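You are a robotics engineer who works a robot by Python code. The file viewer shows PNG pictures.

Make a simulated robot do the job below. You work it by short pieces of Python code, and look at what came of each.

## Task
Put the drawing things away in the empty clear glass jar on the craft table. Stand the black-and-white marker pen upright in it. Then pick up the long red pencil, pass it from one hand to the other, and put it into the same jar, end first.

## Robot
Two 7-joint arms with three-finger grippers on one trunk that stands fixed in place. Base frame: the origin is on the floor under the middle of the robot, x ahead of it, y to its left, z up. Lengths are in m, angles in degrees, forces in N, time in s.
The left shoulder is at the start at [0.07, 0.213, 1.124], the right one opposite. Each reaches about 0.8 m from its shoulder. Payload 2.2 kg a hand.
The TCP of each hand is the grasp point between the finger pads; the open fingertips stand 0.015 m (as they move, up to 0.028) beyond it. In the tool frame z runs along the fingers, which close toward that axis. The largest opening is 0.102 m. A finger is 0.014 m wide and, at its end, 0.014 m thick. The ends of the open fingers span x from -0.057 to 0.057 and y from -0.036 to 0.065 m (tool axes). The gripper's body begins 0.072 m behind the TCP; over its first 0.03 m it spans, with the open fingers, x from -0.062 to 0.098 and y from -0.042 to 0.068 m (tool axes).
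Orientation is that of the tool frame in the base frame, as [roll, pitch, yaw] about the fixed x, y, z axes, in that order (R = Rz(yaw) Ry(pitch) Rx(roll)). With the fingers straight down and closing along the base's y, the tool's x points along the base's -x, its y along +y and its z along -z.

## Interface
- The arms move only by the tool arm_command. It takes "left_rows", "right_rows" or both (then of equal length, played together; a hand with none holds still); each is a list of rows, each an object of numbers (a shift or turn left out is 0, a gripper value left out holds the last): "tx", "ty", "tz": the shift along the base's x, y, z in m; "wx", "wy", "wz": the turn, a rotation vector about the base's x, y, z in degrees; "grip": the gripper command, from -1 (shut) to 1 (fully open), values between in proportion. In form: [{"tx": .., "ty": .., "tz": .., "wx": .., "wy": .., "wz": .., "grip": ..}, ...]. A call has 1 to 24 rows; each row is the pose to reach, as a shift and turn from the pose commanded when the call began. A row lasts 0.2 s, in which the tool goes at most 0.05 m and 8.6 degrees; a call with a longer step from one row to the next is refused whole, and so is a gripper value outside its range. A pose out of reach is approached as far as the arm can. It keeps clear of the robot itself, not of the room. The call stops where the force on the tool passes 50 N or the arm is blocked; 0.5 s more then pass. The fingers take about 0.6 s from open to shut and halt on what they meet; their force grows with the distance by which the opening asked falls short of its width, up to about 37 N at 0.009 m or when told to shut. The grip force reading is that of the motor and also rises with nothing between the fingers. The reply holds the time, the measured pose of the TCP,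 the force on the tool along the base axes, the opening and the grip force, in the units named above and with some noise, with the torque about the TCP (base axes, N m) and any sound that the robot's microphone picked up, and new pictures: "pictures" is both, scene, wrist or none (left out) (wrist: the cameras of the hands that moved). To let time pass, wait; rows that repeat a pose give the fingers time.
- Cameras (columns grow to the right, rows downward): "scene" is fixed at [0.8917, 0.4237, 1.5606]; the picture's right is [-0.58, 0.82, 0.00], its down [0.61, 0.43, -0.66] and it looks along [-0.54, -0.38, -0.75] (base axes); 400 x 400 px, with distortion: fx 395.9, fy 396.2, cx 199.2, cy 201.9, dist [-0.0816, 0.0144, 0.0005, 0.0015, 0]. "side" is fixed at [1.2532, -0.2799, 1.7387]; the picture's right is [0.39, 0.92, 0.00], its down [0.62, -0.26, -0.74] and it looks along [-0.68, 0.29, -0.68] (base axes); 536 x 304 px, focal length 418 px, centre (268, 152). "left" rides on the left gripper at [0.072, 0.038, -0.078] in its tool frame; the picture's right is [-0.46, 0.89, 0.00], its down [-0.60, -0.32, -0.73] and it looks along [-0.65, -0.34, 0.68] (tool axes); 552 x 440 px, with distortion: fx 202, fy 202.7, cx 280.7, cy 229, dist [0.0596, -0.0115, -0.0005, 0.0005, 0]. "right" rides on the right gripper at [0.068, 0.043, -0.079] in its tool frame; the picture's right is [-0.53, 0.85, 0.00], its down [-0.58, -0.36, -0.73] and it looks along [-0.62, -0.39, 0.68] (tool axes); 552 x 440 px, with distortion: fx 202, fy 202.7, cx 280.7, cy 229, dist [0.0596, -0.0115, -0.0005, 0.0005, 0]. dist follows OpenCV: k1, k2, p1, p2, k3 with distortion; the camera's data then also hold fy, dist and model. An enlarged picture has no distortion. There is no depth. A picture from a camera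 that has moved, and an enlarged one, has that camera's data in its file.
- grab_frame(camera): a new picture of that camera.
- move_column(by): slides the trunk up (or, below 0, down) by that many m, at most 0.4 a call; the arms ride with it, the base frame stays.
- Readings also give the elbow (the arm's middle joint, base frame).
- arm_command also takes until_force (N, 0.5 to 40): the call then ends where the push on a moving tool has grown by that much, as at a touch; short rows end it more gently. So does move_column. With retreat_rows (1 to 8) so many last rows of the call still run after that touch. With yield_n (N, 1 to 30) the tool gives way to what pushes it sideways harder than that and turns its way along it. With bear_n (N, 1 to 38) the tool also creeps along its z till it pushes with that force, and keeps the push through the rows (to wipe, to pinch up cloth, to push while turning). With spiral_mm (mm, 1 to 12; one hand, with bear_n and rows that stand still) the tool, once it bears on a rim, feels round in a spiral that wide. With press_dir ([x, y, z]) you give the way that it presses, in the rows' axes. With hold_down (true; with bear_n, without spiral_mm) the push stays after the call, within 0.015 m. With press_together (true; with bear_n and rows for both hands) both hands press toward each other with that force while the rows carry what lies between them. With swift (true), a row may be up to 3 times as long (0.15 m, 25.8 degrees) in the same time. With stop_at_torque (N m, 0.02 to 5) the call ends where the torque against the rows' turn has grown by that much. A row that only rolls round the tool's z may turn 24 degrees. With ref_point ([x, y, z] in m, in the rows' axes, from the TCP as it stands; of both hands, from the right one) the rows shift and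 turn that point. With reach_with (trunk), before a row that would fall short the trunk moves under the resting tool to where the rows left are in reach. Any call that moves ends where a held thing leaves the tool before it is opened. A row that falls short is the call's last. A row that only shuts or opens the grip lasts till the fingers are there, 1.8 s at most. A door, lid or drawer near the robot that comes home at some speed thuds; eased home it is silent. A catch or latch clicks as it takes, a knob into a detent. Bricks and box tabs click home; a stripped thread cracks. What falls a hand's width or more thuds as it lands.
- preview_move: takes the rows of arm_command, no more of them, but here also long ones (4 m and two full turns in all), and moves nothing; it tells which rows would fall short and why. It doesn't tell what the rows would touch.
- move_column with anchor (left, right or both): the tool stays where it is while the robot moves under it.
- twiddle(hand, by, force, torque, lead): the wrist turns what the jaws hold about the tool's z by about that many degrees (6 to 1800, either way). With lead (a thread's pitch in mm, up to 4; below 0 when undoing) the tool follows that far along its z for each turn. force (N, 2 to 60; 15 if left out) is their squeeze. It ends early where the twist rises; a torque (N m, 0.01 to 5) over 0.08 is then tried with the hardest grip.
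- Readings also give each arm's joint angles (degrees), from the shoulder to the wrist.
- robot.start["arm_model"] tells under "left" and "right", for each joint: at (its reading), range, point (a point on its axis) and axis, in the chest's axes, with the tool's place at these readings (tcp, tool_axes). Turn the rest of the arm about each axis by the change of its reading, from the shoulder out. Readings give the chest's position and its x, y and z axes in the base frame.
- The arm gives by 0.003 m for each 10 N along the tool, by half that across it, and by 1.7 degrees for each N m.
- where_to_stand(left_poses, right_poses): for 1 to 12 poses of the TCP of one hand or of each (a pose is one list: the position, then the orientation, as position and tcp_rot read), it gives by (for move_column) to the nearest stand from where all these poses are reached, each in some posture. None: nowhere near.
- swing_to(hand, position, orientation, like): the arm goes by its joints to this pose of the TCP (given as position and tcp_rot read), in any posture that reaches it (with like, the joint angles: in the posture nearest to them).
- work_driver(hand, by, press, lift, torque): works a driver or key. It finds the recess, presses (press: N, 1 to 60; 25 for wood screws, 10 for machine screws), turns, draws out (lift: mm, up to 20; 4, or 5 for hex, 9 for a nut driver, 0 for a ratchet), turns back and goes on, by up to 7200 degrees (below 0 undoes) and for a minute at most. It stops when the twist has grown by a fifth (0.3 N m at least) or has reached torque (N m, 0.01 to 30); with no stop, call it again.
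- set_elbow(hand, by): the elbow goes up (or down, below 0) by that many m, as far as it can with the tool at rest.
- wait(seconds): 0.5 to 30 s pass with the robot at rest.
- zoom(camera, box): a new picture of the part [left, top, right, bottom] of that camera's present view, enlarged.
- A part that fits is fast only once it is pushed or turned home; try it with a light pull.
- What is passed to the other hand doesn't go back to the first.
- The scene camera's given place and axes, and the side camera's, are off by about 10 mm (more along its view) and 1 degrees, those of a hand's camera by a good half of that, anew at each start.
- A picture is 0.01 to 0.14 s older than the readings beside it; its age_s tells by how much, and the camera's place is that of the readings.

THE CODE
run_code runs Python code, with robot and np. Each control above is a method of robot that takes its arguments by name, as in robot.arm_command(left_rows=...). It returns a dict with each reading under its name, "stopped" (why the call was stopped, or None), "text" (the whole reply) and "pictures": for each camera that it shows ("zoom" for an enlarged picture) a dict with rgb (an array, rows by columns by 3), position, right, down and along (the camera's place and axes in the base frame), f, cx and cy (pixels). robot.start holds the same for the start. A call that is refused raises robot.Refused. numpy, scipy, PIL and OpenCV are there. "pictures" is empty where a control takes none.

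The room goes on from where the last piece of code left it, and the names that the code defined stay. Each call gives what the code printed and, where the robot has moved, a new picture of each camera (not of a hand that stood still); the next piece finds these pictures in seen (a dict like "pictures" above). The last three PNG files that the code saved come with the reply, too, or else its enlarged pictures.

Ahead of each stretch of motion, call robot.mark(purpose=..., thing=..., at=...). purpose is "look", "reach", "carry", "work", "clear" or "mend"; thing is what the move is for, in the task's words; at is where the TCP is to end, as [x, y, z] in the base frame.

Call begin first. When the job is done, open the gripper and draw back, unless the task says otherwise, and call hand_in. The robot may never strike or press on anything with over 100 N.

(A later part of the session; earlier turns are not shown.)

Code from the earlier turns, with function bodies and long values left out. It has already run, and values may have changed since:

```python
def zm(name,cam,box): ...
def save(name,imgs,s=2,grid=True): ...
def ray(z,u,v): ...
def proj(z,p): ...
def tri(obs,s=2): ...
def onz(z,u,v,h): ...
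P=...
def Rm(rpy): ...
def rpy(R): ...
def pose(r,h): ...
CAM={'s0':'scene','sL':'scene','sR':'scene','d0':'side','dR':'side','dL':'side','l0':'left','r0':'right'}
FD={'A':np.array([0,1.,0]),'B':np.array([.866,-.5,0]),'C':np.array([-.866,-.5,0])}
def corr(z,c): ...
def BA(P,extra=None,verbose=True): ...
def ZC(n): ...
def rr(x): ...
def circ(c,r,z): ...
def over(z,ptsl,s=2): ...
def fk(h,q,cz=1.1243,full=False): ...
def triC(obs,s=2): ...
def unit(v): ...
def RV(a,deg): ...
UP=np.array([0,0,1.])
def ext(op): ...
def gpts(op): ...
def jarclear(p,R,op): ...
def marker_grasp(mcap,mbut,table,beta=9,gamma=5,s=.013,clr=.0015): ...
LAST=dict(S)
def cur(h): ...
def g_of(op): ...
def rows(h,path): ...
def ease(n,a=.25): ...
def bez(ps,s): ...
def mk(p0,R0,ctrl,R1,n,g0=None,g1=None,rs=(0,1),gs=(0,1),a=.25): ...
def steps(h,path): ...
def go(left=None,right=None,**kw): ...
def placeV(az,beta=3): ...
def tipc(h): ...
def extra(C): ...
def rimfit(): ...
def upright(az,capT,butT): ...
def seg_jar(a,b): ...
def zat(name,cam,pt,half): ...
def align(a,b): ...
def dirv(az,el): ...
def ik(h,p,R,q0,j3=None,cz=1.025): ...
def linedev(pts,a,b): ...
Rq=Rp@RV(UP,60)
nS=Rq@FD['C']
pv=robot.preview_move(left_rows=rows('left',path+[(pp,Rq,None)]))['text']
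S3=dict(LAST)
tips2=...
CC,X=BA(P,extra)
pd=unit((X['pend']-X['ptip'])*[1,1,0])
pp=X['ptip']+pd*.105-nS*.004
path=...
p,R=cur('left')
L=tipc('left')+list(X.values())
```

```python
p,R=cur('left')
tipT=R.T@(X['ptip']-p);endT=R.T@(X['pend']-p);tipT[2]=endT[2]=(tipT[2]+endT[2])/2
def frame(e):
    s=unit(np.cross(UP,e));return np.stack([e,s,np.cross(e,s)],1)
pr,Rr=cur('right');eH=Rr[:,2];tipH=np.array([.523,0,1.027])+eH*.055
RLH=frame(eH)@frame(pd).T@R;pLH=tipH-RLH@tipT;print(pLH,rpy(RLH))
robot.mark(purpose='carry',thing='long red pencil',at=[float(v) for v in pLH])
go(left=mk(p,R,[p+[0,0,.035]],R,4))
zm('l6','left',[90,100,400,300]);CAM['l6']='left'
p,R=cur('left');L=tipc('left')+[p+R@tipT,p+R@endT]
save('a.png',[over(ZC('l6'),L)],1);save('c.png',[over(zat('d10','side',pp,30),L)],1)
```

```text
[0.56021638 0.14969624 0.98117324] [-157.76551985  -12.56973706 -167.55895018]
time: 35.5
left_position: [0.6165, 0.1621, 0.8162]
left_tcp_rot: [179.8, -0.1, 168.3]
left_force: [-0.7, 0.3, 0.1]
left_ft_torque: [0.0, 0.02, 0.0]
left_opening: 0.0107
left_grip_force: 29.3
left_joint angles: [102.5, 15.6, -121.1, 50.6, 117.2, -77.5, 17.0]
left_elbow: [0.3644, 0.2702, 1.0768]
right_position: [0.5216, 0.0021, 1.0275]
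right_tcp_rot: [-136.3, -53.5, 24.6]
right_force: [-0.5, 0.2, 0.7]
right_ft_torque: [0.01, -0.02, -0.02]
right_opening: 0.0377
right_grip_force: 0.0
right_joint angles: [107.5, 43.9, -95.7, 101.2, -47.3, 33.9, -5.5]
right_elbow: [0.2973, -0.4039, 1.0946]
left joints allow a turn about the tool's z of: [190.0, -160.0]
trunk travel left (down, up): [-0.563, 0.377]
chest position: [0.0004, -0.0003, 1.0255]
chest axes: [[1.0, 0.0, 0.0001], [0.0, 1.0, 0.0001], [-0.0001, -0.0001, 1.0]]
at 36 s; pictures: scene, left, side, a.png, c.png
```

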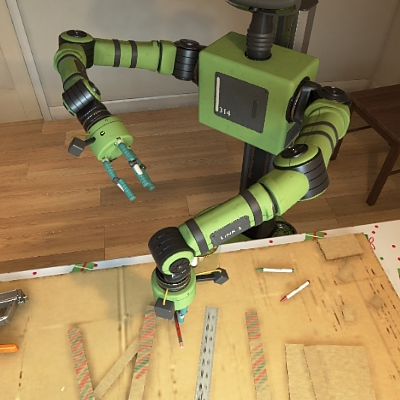

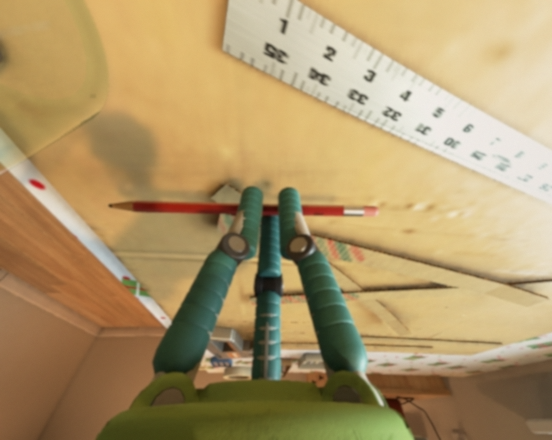

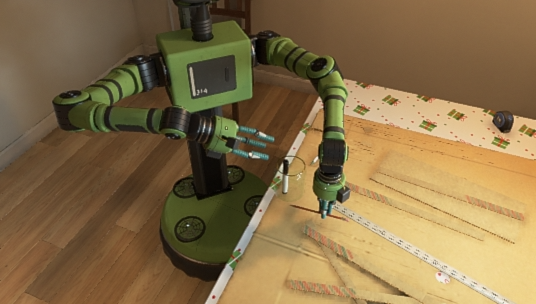

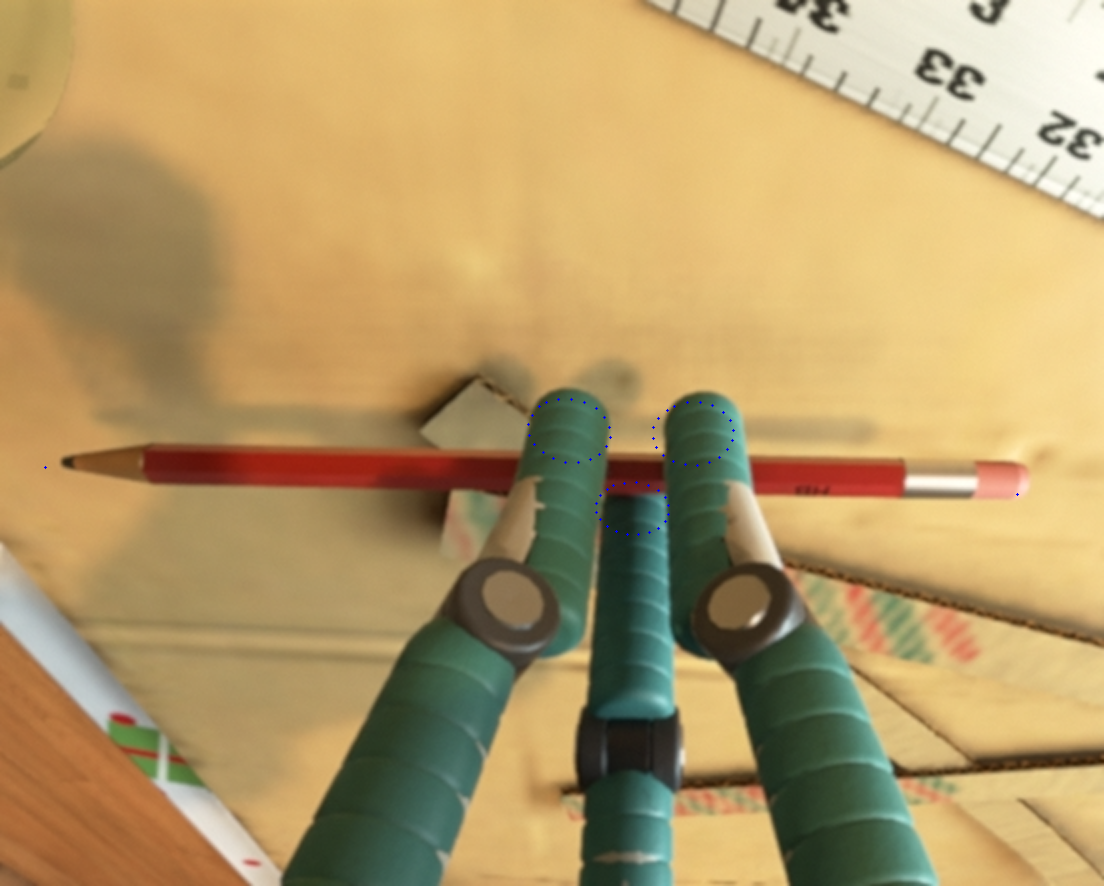

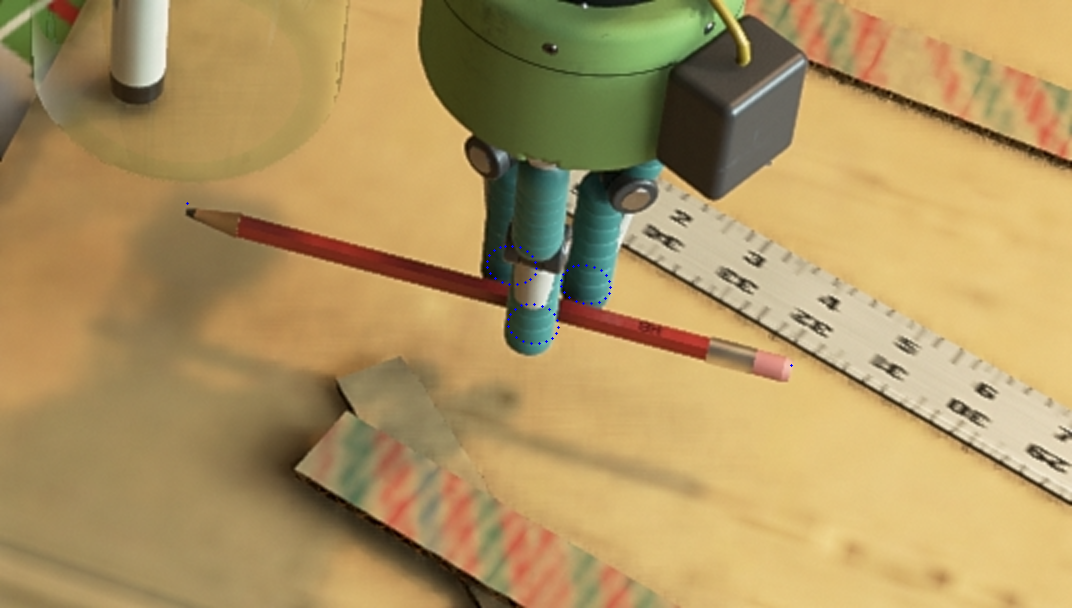

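```python
p,R=cur('left')
path=mk(p,R,[p+[-.005,.01,.12],pLH],RLH,10)
pr,Rr=cur('right');G=pr+gpts(.038)@Rr.T
from scipy.spatial import cKDTree
T=cKDTree(G)
cl=[(seg_jar(a+b@tipT,a+b@endT),jarclear(a,b,.011),T.query(a+b@tipT)[0],T.query(a+gpts(.011)@b.T)[0].min()) for a,b,_ in path]
print(steps('left',path),np.round(np.min(cl,0),3))
pv=robot.preview_move(left_rows=rows('left',path))['text'];print(pv)
assert pv=='every row is in reach' and np.min(cl)>.02
go(left=path)
p,R=cur('left');L=tipc('right')+[p+R@tipT,p+R@endT]
c=p+R@tipT
save('a.png',[over(zat('s11','scene',c,60),L)],1);save('b.png',[over(zat('d11','side',c+eH*.05,36),L)],1)
zm('r11','right',[190,70,390,260]);CAM['r11']='right';zm('l11','left',[0,130,190,300]);CAM['l11']='left'
save('c.png',[over(ZC('r11'),L)[:,200:900],over(ZC('l11'),L)[:,:900]],1)
```

```text
(np.float64(0.0241), np.float64(4.9)) [0.04  0.071 0.031 0.102]
every row is in reach
time: 37.9
left_position: [0.5584, 0.1515, 0.9781]
left_tcp_rot: [-158.0, -12.7, -167.5]
left_force: [0.0, 0.2, -0.1]
left_ft_torque: [0.0, -0.01, 0.01]
left_opening: 0.0107
left_grip_force: 29.1
left_joint angles: [116.3, 29.1, -112.6, 59.1, 138.8, -89.5, 42.1]
left_elbow: [0.3206, 0.3354, 1.136]
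right_position: [0.5228, 0.0024, 1.0275]
right_tcp_rot: [-136.2, -53.5, 24.6]
right_force: [-0.6, -0.3, -0.6]
right_ft_torque: [-0.01, 0.0, -0.01]
right_opening: 0.0377
right_grip_force: 0.1
right_joint angles: [107.5, 43.9, -95.7, 101.1, -47.2, 34.0, -5.5]
right_elbow: [0.2973, -0.4039, 1.0946]
left joints allow a turn about the tool's z of: [220.0, -140.0]
trunk travel left (down, up): [-0.563, 0.377]
chest position: [-0.0011, -0.0005, 1.0255]
chest axes: [[1.0, 0.0, 0.0], [0.0, 1.0, 0.0], [0.0, 0.0, 1.0]]
at 38 s; pictures: scene, left, side, a.png, b.png, c.png
```

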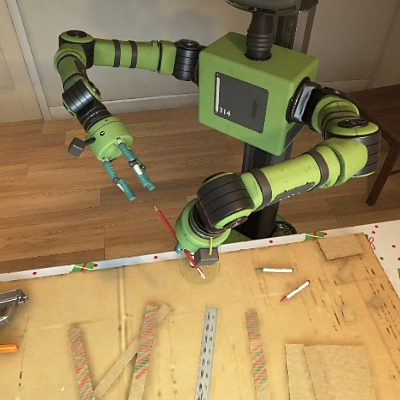

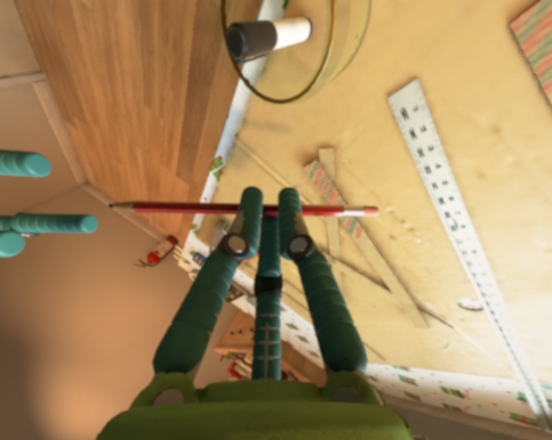

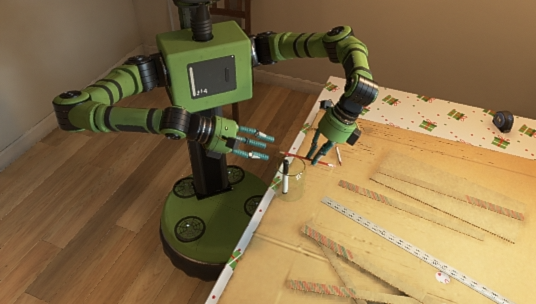

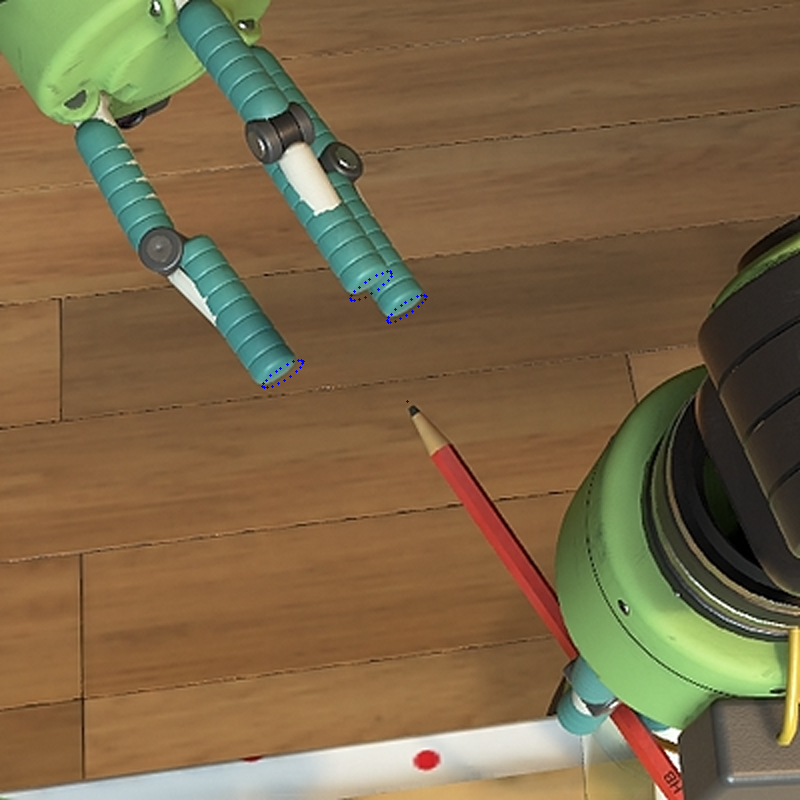

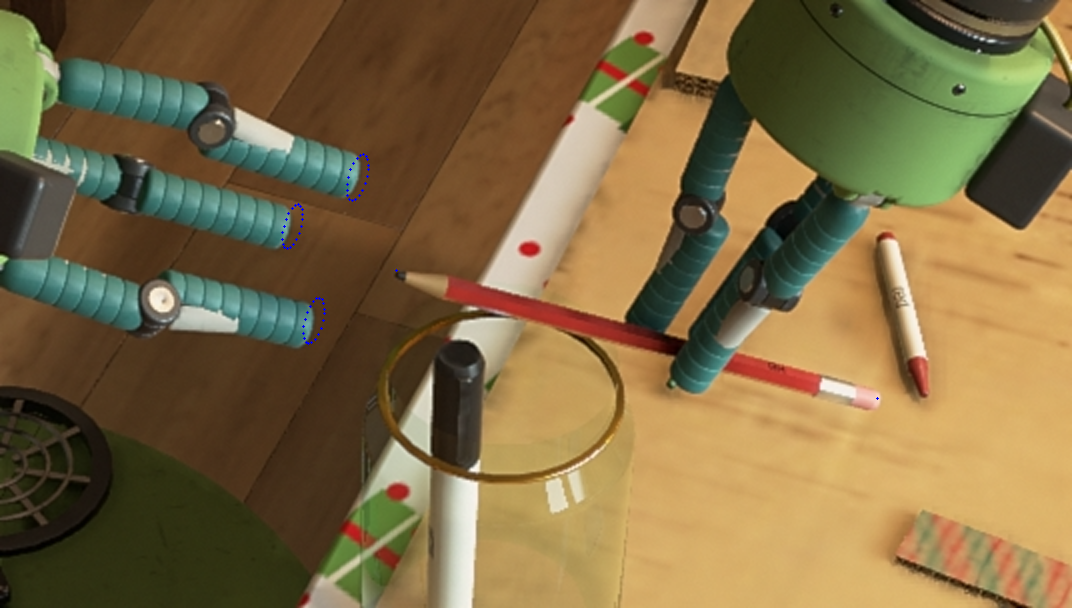

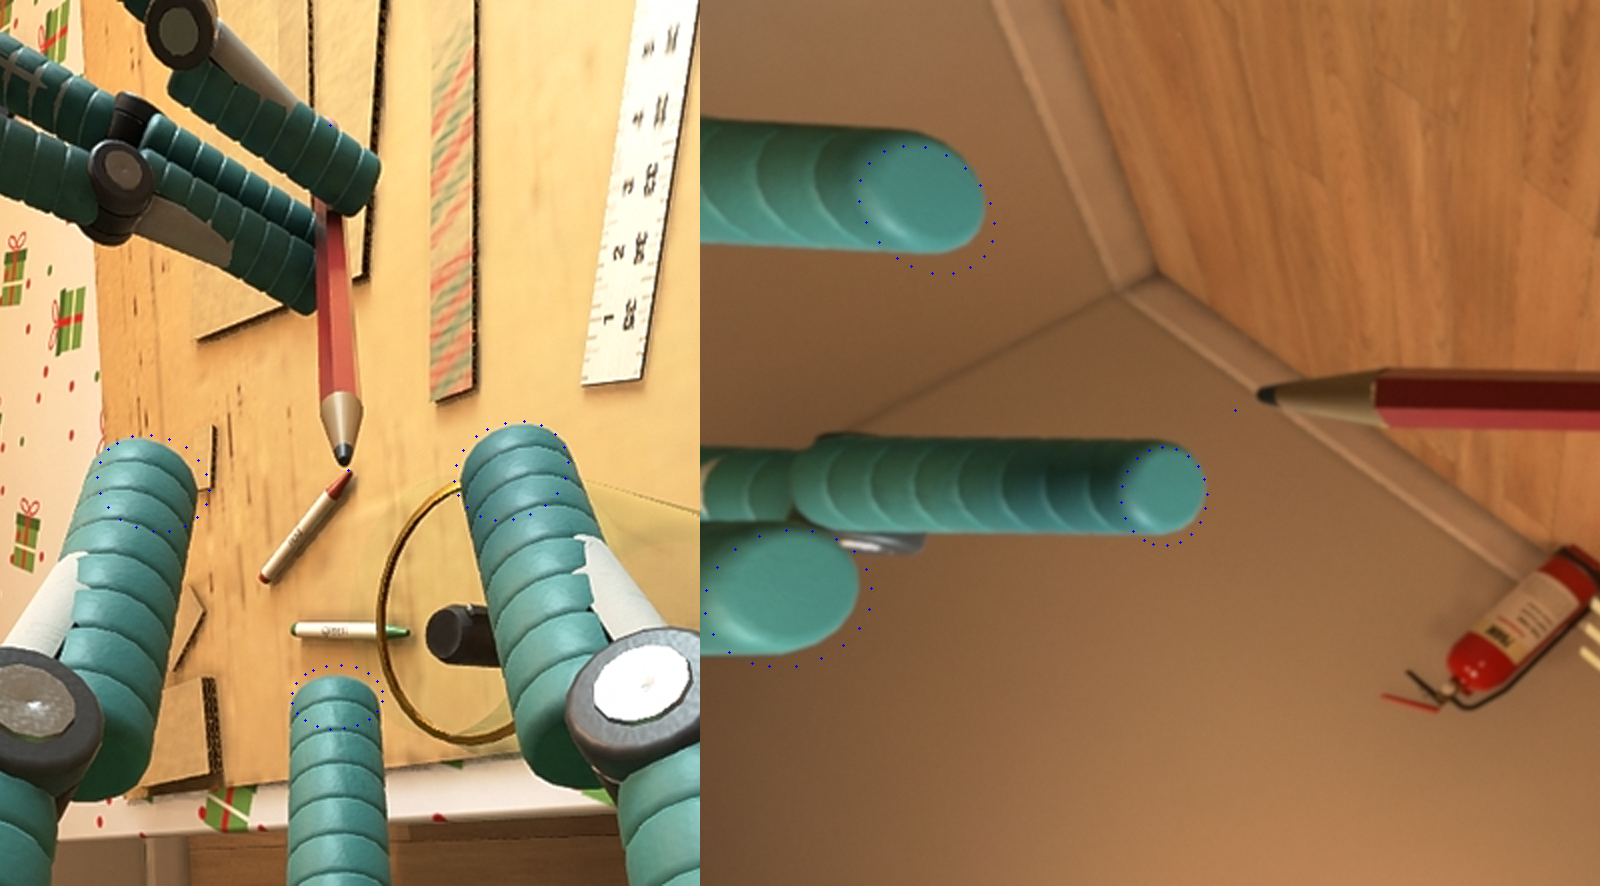

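```python
t_=triC({'s11':(411,407),'d11':(397,274),'l11':(557,394)})
fA=triC({'s11':(280,372),'d11':(307,324),'l11':(466,486)});fB=triC({'s11':(367,283),'d11':(353,176),'l11':(90,592)});fC=triC({'s11':(405,306),'d11':(286,228),'l11':(226,192)})
e1=triC({'s11':(442,451),'d11':(448,288)})
pr,Rr=cur('right');cen=(fA+fB+fC)/3
print('tip in tool from tips',Rr.T@(t_-cen))
def plane(n,a,b): return unit(np.cross(ray(ZC(n),(a[0]-.5)/2,(a[1]-.5)/2)[1],ray(ZC(n),(b[0]-.5)/2,(b[1]-.5)/2)[1]))
N=np.array([plane('s11',(411,407),(672,784)),plane('d11',(397,274),(879,401)),plane('r11',(544,460),(529,215))])
e_=np.linalg.svd(N)[2][2];e_*=np.sign(e_@eH);print('dir in tool deg',np.degrees(Rr.T@e_)[:2])
off=t_-cen+e_*.040
RG=align(Rr[:,2],e_)@Rr;pG=pr+Rr[:,2]*.028+off-e_*.028
print(pG-pr)
assert np.linalg.norm((Rr.T@(pG-pr))[:2])<.008 and abs(e_@Rr[:,2])>.998
robot.mark(purpose='reach',thing='long red pencil',at=[float(v) for v in pG])
go(right=mk(pr,Rr,[pG],RG,6,g_of(.04),g_of(.024),gs=(.5,1)));print(pG)
p,R=cur('left');L=tipc('right')+[p+R@tipT,p+R@endT]
c=p+R@tipT
save('a.png',[over(zat('s12','scene',c+eH*.02,40),L)],1);save('b.png',[over(zat('d12','side',c+eH*.04,26),L)],1)
zm('r12','right',[220,130,350,270]);CAM['r12']='right';zm('l12','left',[60,130,250,300]);CAM['l12']='left'
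save('c.png',[over(ZC('r12'),L)[:,200:900],over(ZC('l12'),L)[:,:900]],1)
```

```text
[0.5338 0.0503 0.9973] {'s11': array([-0.2,  0.3]), 'd11': array([0.1, 0.1]), 'l11': array([-1.6, -0.6])}
[0.5497 0.0139 1.0036] {'s11': array([-0.2,  0.5]), 'd11': array([-0.1, -0.1]), 'l11': array([-1.2, -0.3])}
[0.5309 0.0364 1.0388] {'s11': array([0.8, 0.1]), 'd11': array([-0.4,  1.3]), 'l11': array([-4.8,  1.8])}
[0.5055 0.025  1.0015] {'s11': array([0.4, 0.3]), 'd11': array([-0.7, -0.1]), 'l11': array([0.4, 1.2])}
[0.5383 0.0652 0.9908] {'s11': array([-0.6,  2. ]), 'd11': array([-1.2, -1.7])}
tip in tool from tips [-0.00495414  0.00054313  0.03064362]
dir in tool deg [ 0.27878054 -0.33810744]
[ 0.01464544  0.06010647 -0.03445846]
time: 39.5
left_position: [0.5585, 0.1514, 0.9782]
left_tcp_rot: [-158.0, -12.7, -167.5]
left_force: [0.4, 0.0, 0.3]
left_ft_torque: [0.06, -0.03, 0.03]
left_opening: 0.0107
left_grip_force: 29.2
left_joint angles: [116.3, 29.1, -112.6, 59.0, 138.8, -89.6, 42.0]
left_elbow: [0.3248, 0.3348, 1.1374]
right_position: [0.5356, 0.0618, 0.9934]
right_tcp_rot: [-135.4, -54.0, 24.2]
right_force: [0.3, -0.6, 0.2]
right_ft_torque: [-0.01, 0.02, 0.01]
right_opening: 0.0217
right_grip_force: 0.1
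right_joint angles: [104.2, 33.9, -98.6, 97.0, -51.2, 26.1, -3.1]
right_elbow: [0.3282, -0.3589, 1.0842]
right joints allow a turn about the tool's z of: [260.0, -180.0]
trunk travel left (down, up): [-0.563, 0.377]
chest position: [-0.0011, -0.0005, 1.0255]
chest axes: [[1.0, 0.0, -0.0001], [0.0, 1.0, 0.0], [0.0001, 0.0, 1.0]]
[0.53744544 0.06250647 0.99304154]
at 40 s; pictures: scene, right, side, a.png, b.png, c.png
```

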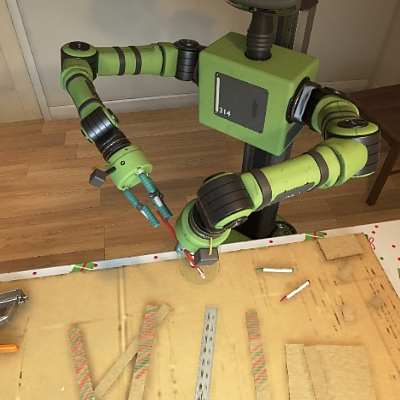

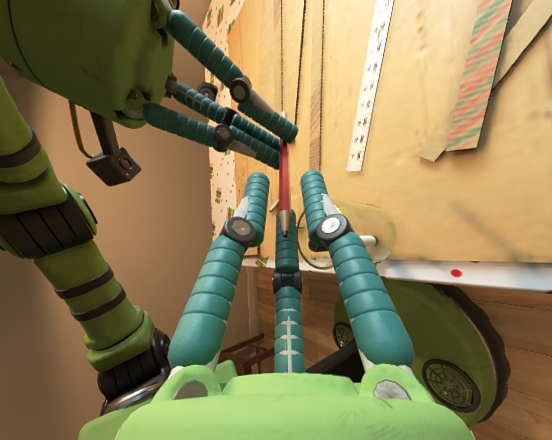

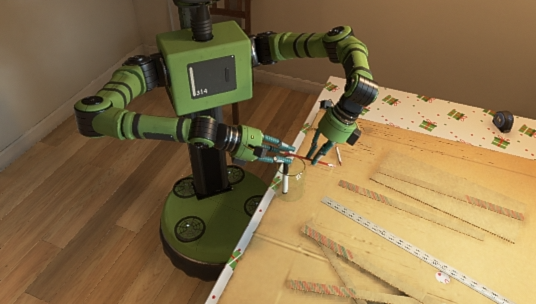

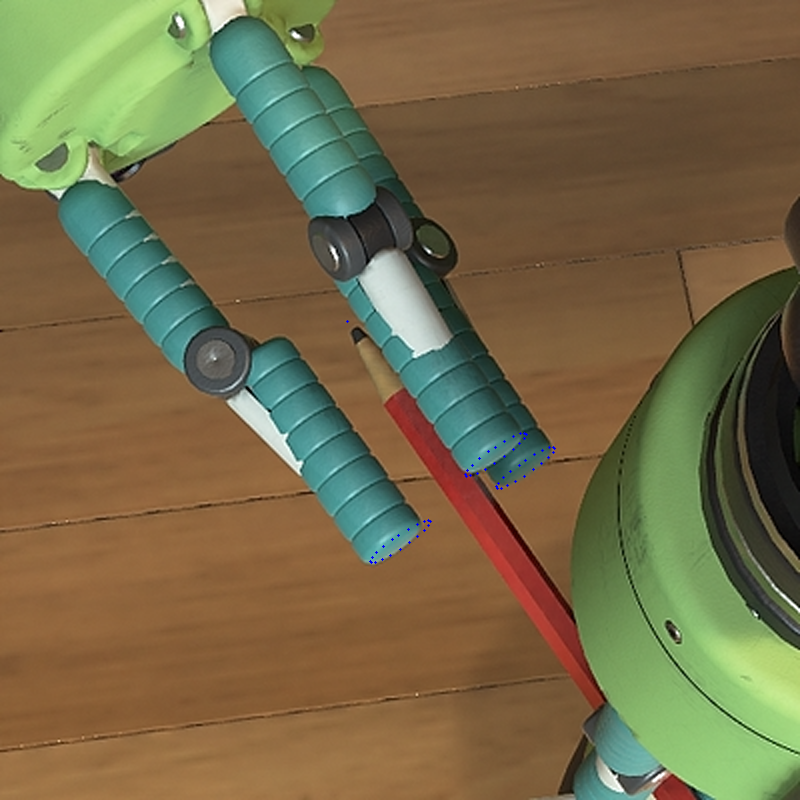

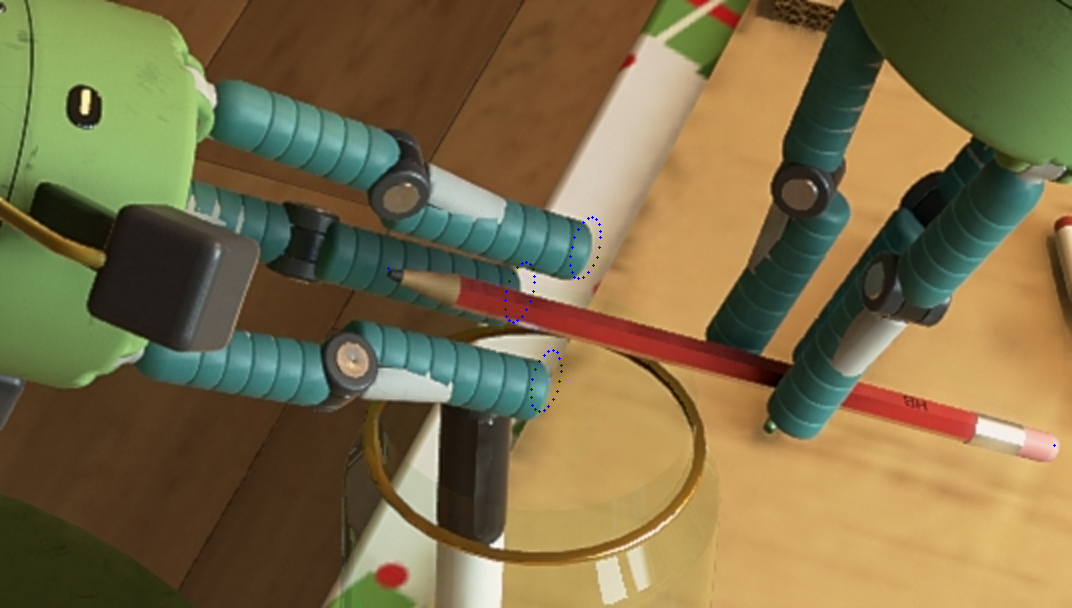

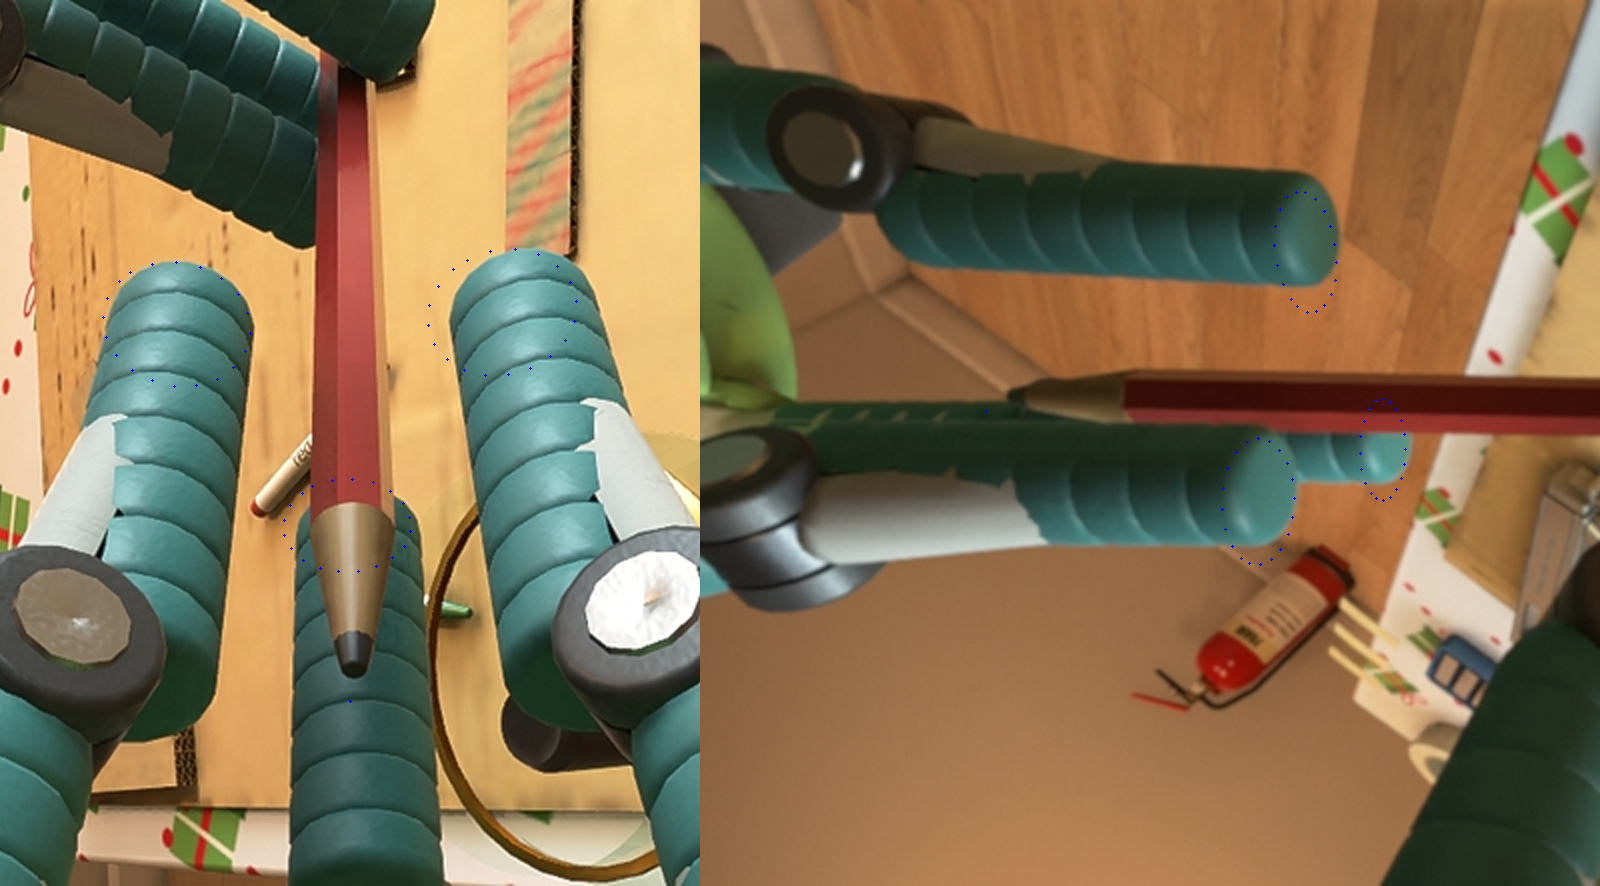

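```python
fA=triC({'s12':(396,541),'d12':(540,390),'l12':(683,437)});fB=triC({'s12':(491,452),'d12':(581,250),'l12':(557,485)});fC=triC({'s12':(524,465),'l12':(606,229)})
cen=(fA+fB+fC)/3;d=e1-cen;d-=e_*(d@e_);print('offset',d,'depth',(cen-t_)@e_)
d=d if np.linalg.norm(d)<.003 else d*0
pr,Rr=cur('right')
go(right=[(pr+d*.7,Rr,g) for g in(g_of(.017),g_of(.011),g_of(.005),-1,-1)])
save('a.png',[over(zat('s12','scene',c+eH*.02,40),[])],1);save('b.png',[over(zat('d12','side',c+eH*.04,26),[])],1)
zm('r12','right',[220,130,350,270]);zm('l12','left',[100,130,290,300])
save('c.png',[over(ZC('r12'),[])[:,200:900],over(ZC('l12'),[])[:,:900]],1)
```

```text
[0.5563 0.0769 0.9725] {'s12': array([-0.6,  1.9]), 'd12': array([-1.9, -2. ]), 'l12': array([1.7, 0.6])}
[0.5425 0.0922 0.9969] {'s12': array([2.2, 0.8]), 'd12': array([-2.5,  0.5]), 'l12': array([0.4, 3.5])}
[0.5249 0.0841 0.9706] {'s12': array([0.1, 0.8]), 'l12': array([-1.4, -0.3])}
offset [2.38732875e-03 4.50299784e-05 1.43232686e-03] depth 0.038838740528037534
time: 45.6
left_position: [0.5583, 0.1515, 0.9779]
left_tcp_rot: [-157.7, -12.4, -167.6]
left_force: [0.8, 0.4, -0.8]
left_mean force: [-0.17, -0.3, -0.44]
left_ft_torque: [0.1, 0.02, -0.01]
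left_opening: 0.0107
left_grip_force: 28.8
left_joint angles: [116.3, 29.5, -112.5, 59.6, 138.7, -89.1, 42.0]
left_elbow: [0.3224, 0.3398, 1.1357]
right_position: [0.5363, 0.0615, 0.9939]
right_tcp_rot: [-135.7, -53.9, 24.3]
right_force: [0.6, -0.5, -0.8]
right_mean force: [0.15, 0.3, 0.44]
right_ft_torque: [-0.03, -0.02, -0.01]
right_opening: 0.0048
right_grip_force: 6.8
right_joint angles: [104.2, 33.8, -98.4, 96.7, -51.1, 26.3, -3.2]
right_elbow: [0.3313, -0.3529, 1.0873]
right joints allow a turn about the tool's z of: [260.0, -180.0]
trunk travel left (down, up): [-0.563, 0.377]
chest position: [-0.0011, -0.0005, 1.0255]
chest axes: [[1.0, 0.0, 0.0], [0.0, 1.0, 0.0], [0.0, 0.0, 1.0]]
at 46 s; pictures: scene, right, side, a.png, b.png, c.png
```

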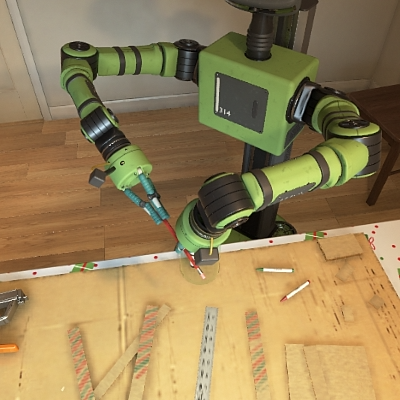

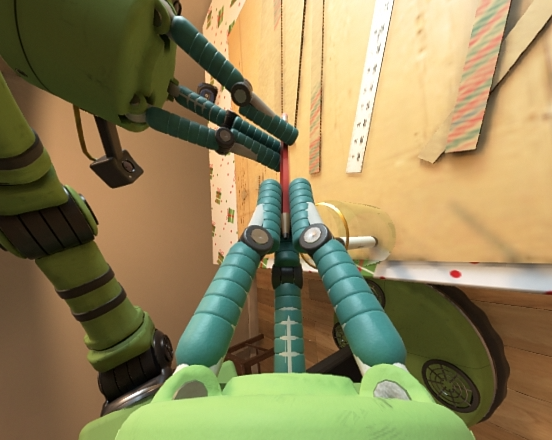

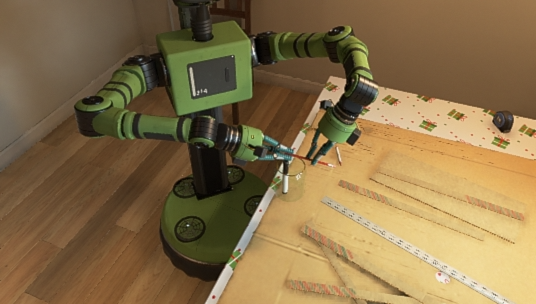

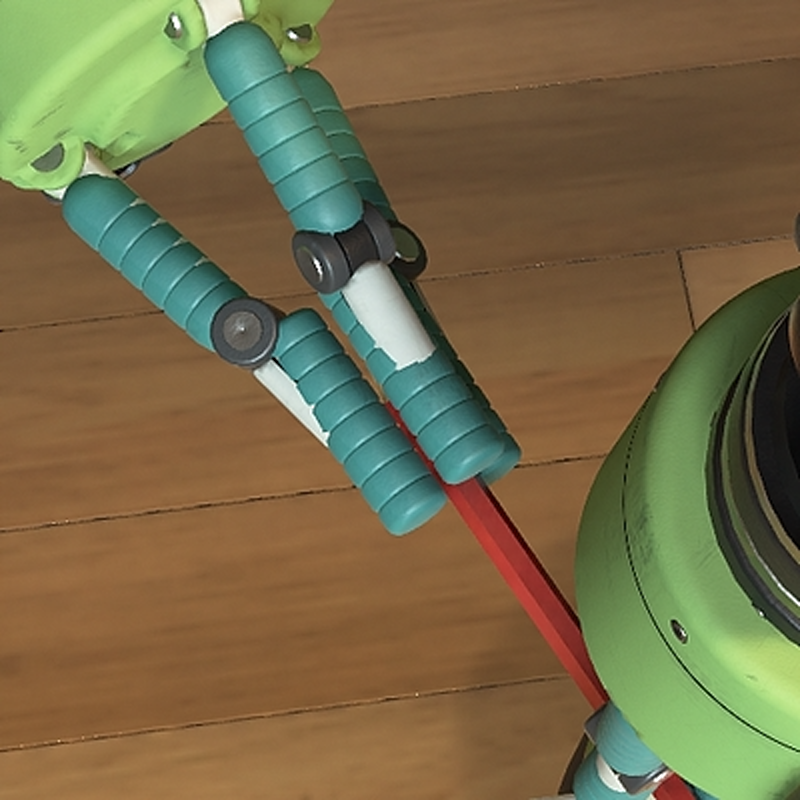

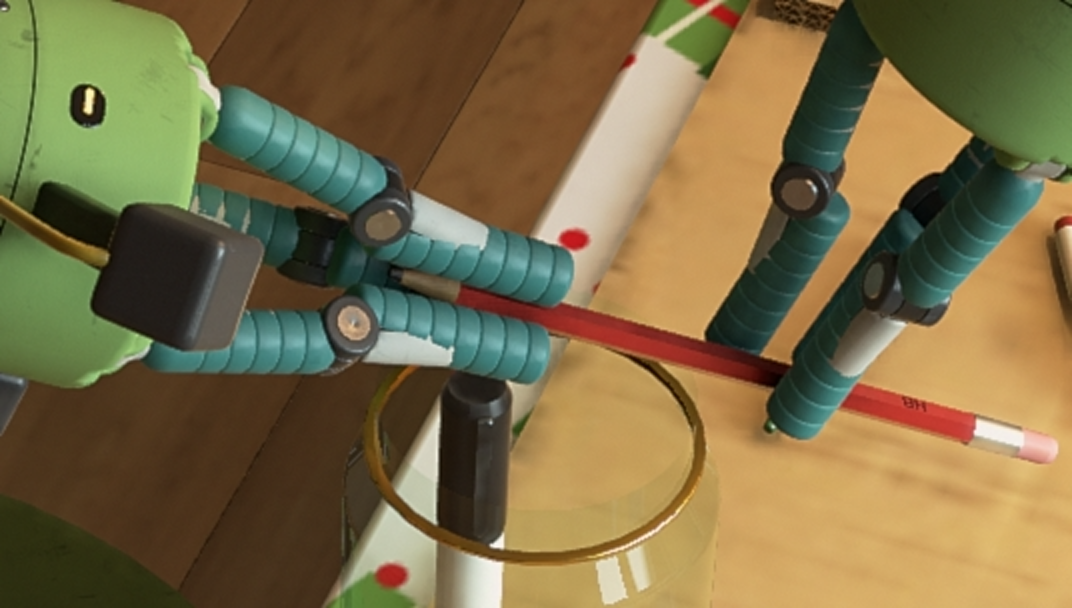

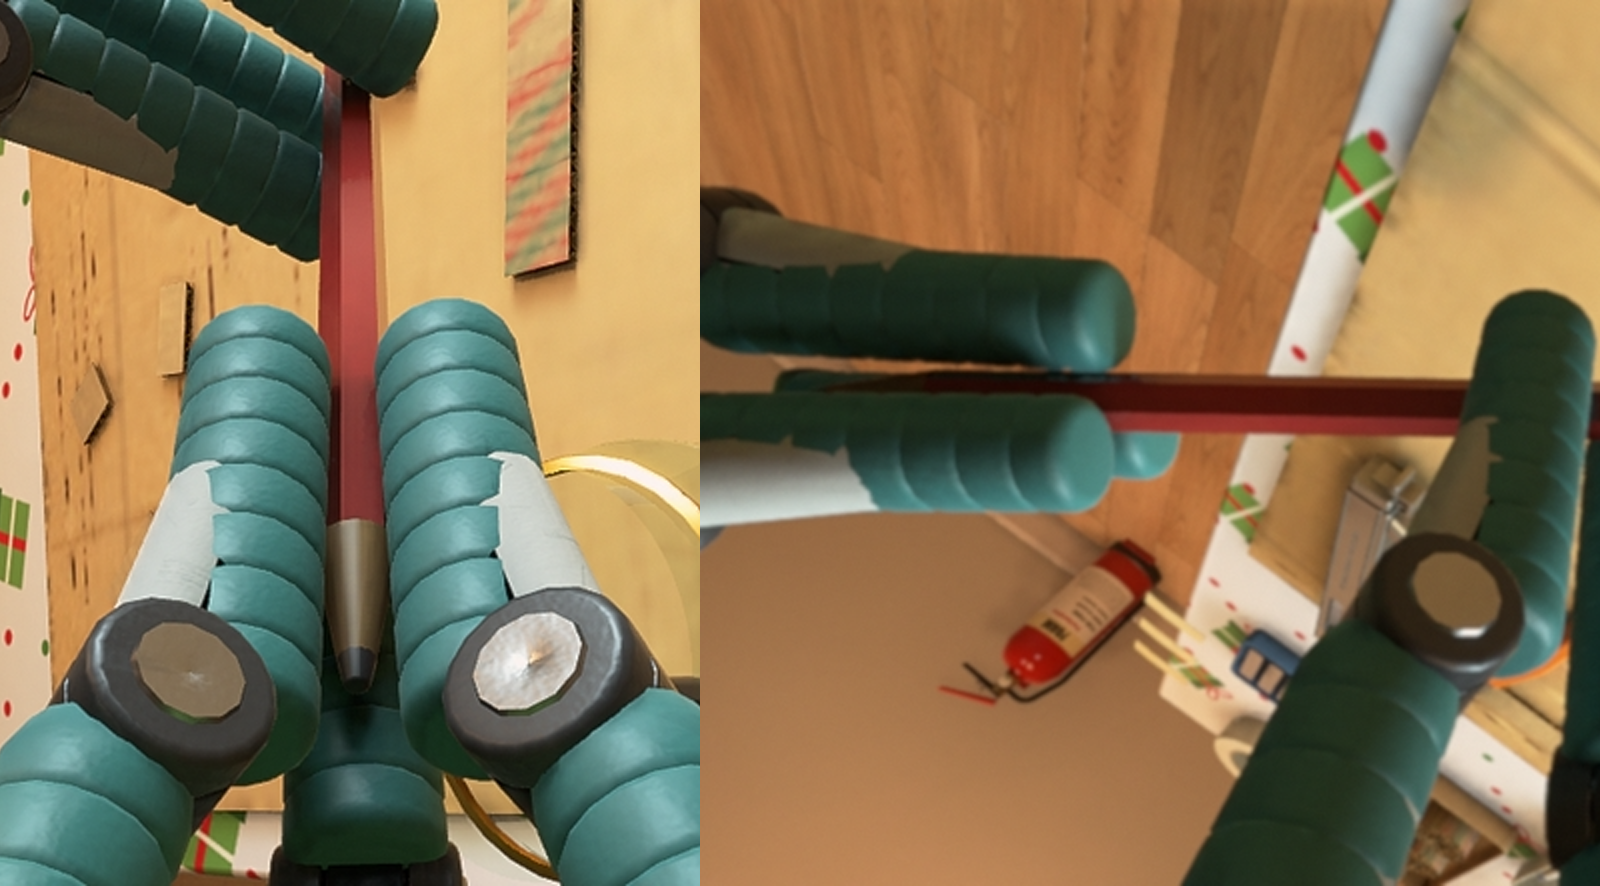

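```python
pr,Rr=cur('right')
robot.mark(purpose='work',thing='long red pencil',at=[float(v) for v in pr-Rr[:,2]*.002])
r=go(right=[(pr-Rr[:,2]*.002,Rr,None)]*3)
print('axial force',np.array(r.get('right_mean force',r['right_force']))@Rr[:,2])
zm('r12','right',[220,130,350,270]);zm('l12','left',[100,130,290,300])
save('c.png',[over(ZC('r12'),[])[:,200:900],over(ZC('l12'),[])[:,:900]],1)
```

```text
time: 46.3
left_position: [0.5566, 0.1501, 0.9767]
left_tcp_rot: [-157.6, -12.4, -167.6]
left_force: [-0.9, -3.2, 0.5]
left_mean force: [-0.55, -2.3, 0.42]
left_ft_torque: [0.02, 0.03, 0.05]
left_opening: 0.0107
left_grip_force: 28.5
left_joint angles: [116.3, 29.5, -112.4, 59.6, 138.8, -89.0, 42.1]
left_elbow: [0.3241, 0.3381, 1.1356]
right_position: [0.5363, 0.0608, 0.9953]
right_tcp_rot: [-135.7, -53.9, 24.5]
right_force: [1.0, 3.3, -0.4]
right_mean force: [0.44, 2.31, -0.14]
right_ft_torque: [-0.04, -0.02, 0.0]
right_opening: 0.0048
right_grip_force: 6.7
right_joint angles: [104.2, 33.9, -98.2, 96.6, -51.0, 26.6, -3.4]
right_elbow: [0.326, -0.3586, 1.0853]
right joints allow a turn about the tool's z of: [260.0, -180.0]
trunk travel left (down, up): [-0.563, 0.377]
chest position: [-0.0011, -0.0005, 1.0255]
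chest axes: [[1.0, 0.0, 0.0], [0.0, 1.0, 0.0], [0.0, 0.0, 1.0]]
axial force 2.184581068847392
at 46 s; pictures: scene, side, c.png
```

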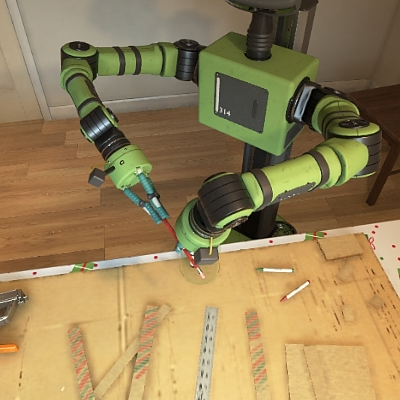

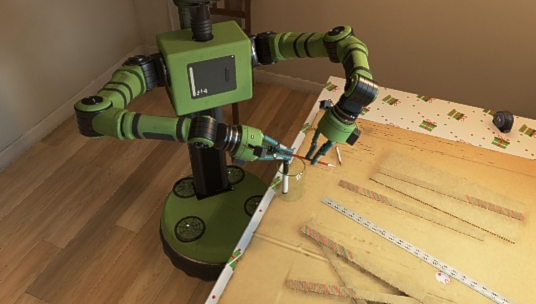

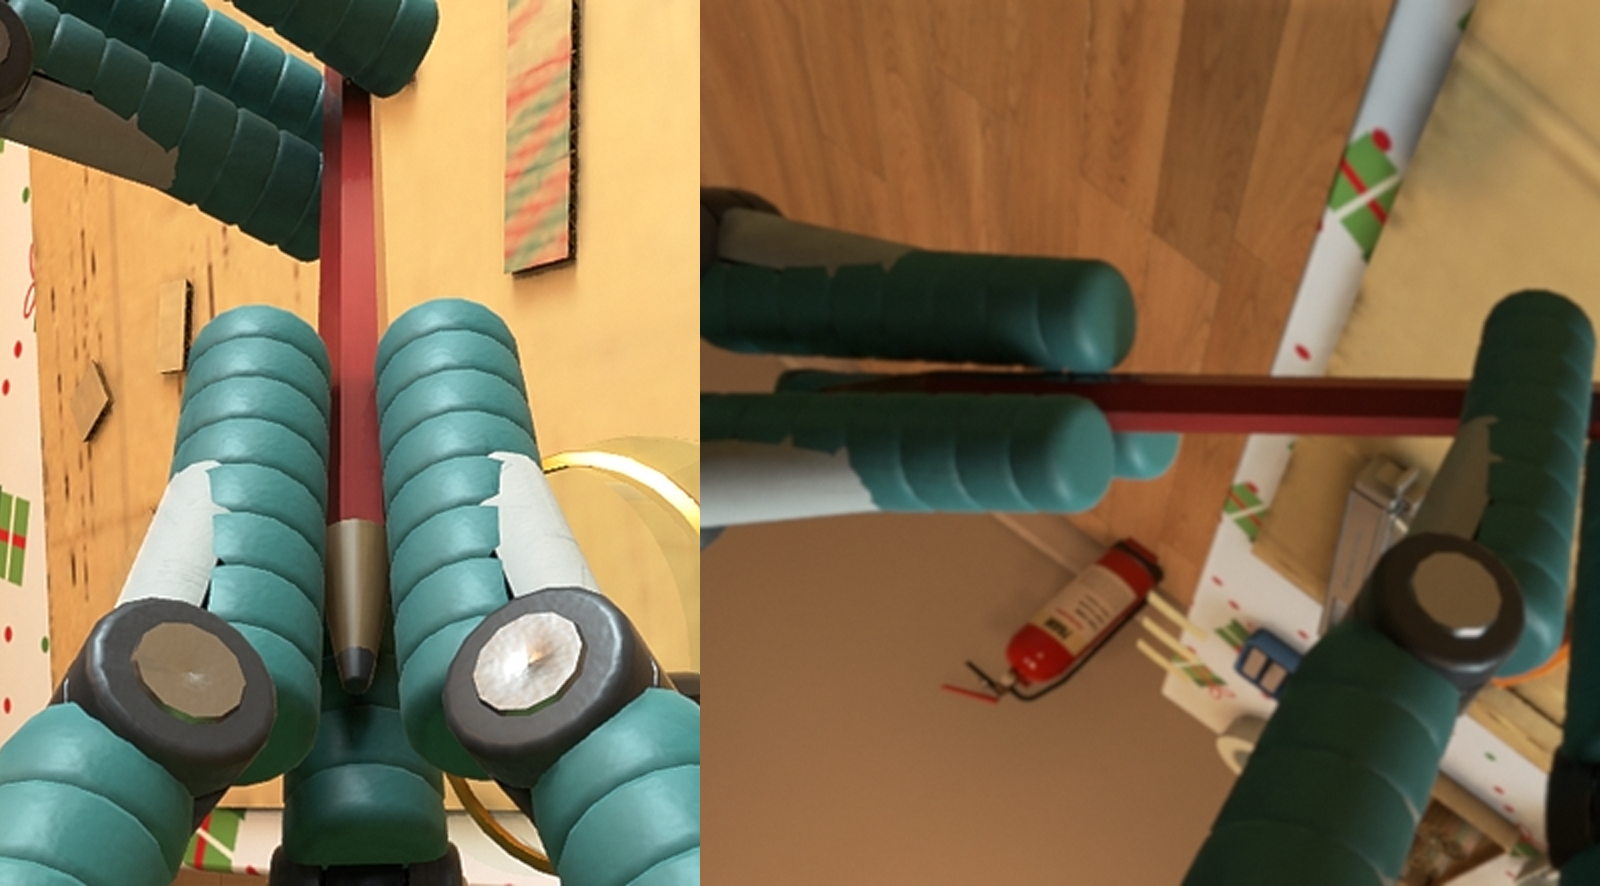

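```python
p,R=cur('left');pe=np.array([.50,.31,1.06])
path=[(p,R,g_of(.03)),(p-R[:,2]*.001,R,g_of(.05))]+mk(p-R[:,2]*.001,R,[p-R[:,2]*.08,pe],R,10,g_of(.05),1,gs=(.2,1),a=.35)
pv=robot.preview_move(left_rows=rows('left',path))['text'];print(steps('left',path),pv)
assert pv=='every row is in reach'
robot.mark(purpose='clear',thing='long red pencil',at=[float(v) for v in pe])
r=go(left=[(p,R,g_of(.04))])
assert r['left_opening']>.028
p,R=cur('left')
go(left=mk(p,R,[p-R[:,2]*.08,pe],R,10,g_of(.04),1,gs=(.2,1),a=.35))
pr,Rr=cur('right');L=tipc('right')+[pr+Rr[:,2]*.163]
c=pr+Rr[:,2]*.08
save('a.png',[over(zat('s13','scene',c,62),L)],1);save('b.png',[over(zat('d13','side',c,32),L)],1)
zm('r13','right',[200,95,370,255]);CAM['r13']='right';save('c.png',[over(ZC('r13'),L)],1)
```

```text
(np.float64(0.0307), 0) every row is in reach
time: 47.1
left_position: [0.5582, 0.1514, 0.9764]
left_tcp_rot: [-157.6, -12.4, -167.6]
left_force: [0.0, -0.3, 0.3]
left_mean force: [-0.24, -0.86, 0.01]
left_ft_torque: [-0.01, 0.02, -0.02]
left_opening: 0.0374
left_grip_force: 0.1
left_joint angles: [116.2, 29.3, -112.4, 59.2, 138.8, -89.2, 41.9]
left_elbow: [0.3241, 0.3381, 1.1356]
right_position: [0.537, 0.0611, 0.9949]
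right_tcp_rot: [-135.6, -53.9, 24.3]
right_force: [-0.1, 0.4, 0.5]
right_mean force: [0.11, 0.91, -0.33]
right_ft_torque: [0.0, 0.01, 0.0]
right_opening: 0.0048
right_grip_force: 6.6
right_joint angles: [104.1, 34.1, -98.1, 96.6, -50.9, 26.7, -3.5]
right_elbow: [0.325, -0.3594, 1.0859]
left joints allow a turn about the tool's z of: [220.0, -140.0]
trunk travel left (down, up): [-0.563, 0.377]
chest position: [-0.0011, -0.0005, 1.0255]
chest axes: [[1.0, 0.0, 0.0], [0.0, 1.0, 0.0], [0.0, 0.0, 1.0]]
time: 49.6
left_position: [0.5017, 0.3079, 1.0613]
left_tcp_rot: [-157.9, -12.4, -167.8]
left_force: [0.2, 0.2, 0.7]
left_ft_torque: [-0.01, 0.01, -0.01]
left_opening: 0.0984
left_grip_force: 0.0
left_joint angles: [128.2, 44.1, -115.1, 54.9, 136.8, -109.1, 31.0]
left_elbow: [0.264, 0.4062, 1.1604]
right_position: [0.5369, 0.0614, 0.9947]
right_tcp_rot: [-135.5, -53.9, 24.3]
right_force: [0.1, 0.2, 0.5]
right_ft_torque: [0.02, 0.01, 0.01]
right_opening: 0.0048
right_grip_force: 6.6
right_joint angles: [104.1, 34.1, -98.1, 96.6, -50.9, 26.7, -3.6]
right_elbow: [0.325, -0.3594, 1.0859]
left joints allow a turn about the tool's z of: [210.0, -150.0]
trunk travel left (down, up): [-0.563, 0.377]
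chest position: [-0.0012, -0.0004, 1.0258]
chest axes: [[1.0, 0.0, 0.0001], [0.0, 1.0, -0.0001], [-0.0001, 0.0001, 1.0]]
at 50 s; pictures: scene, left, side, a.png, b.png, c.png
```

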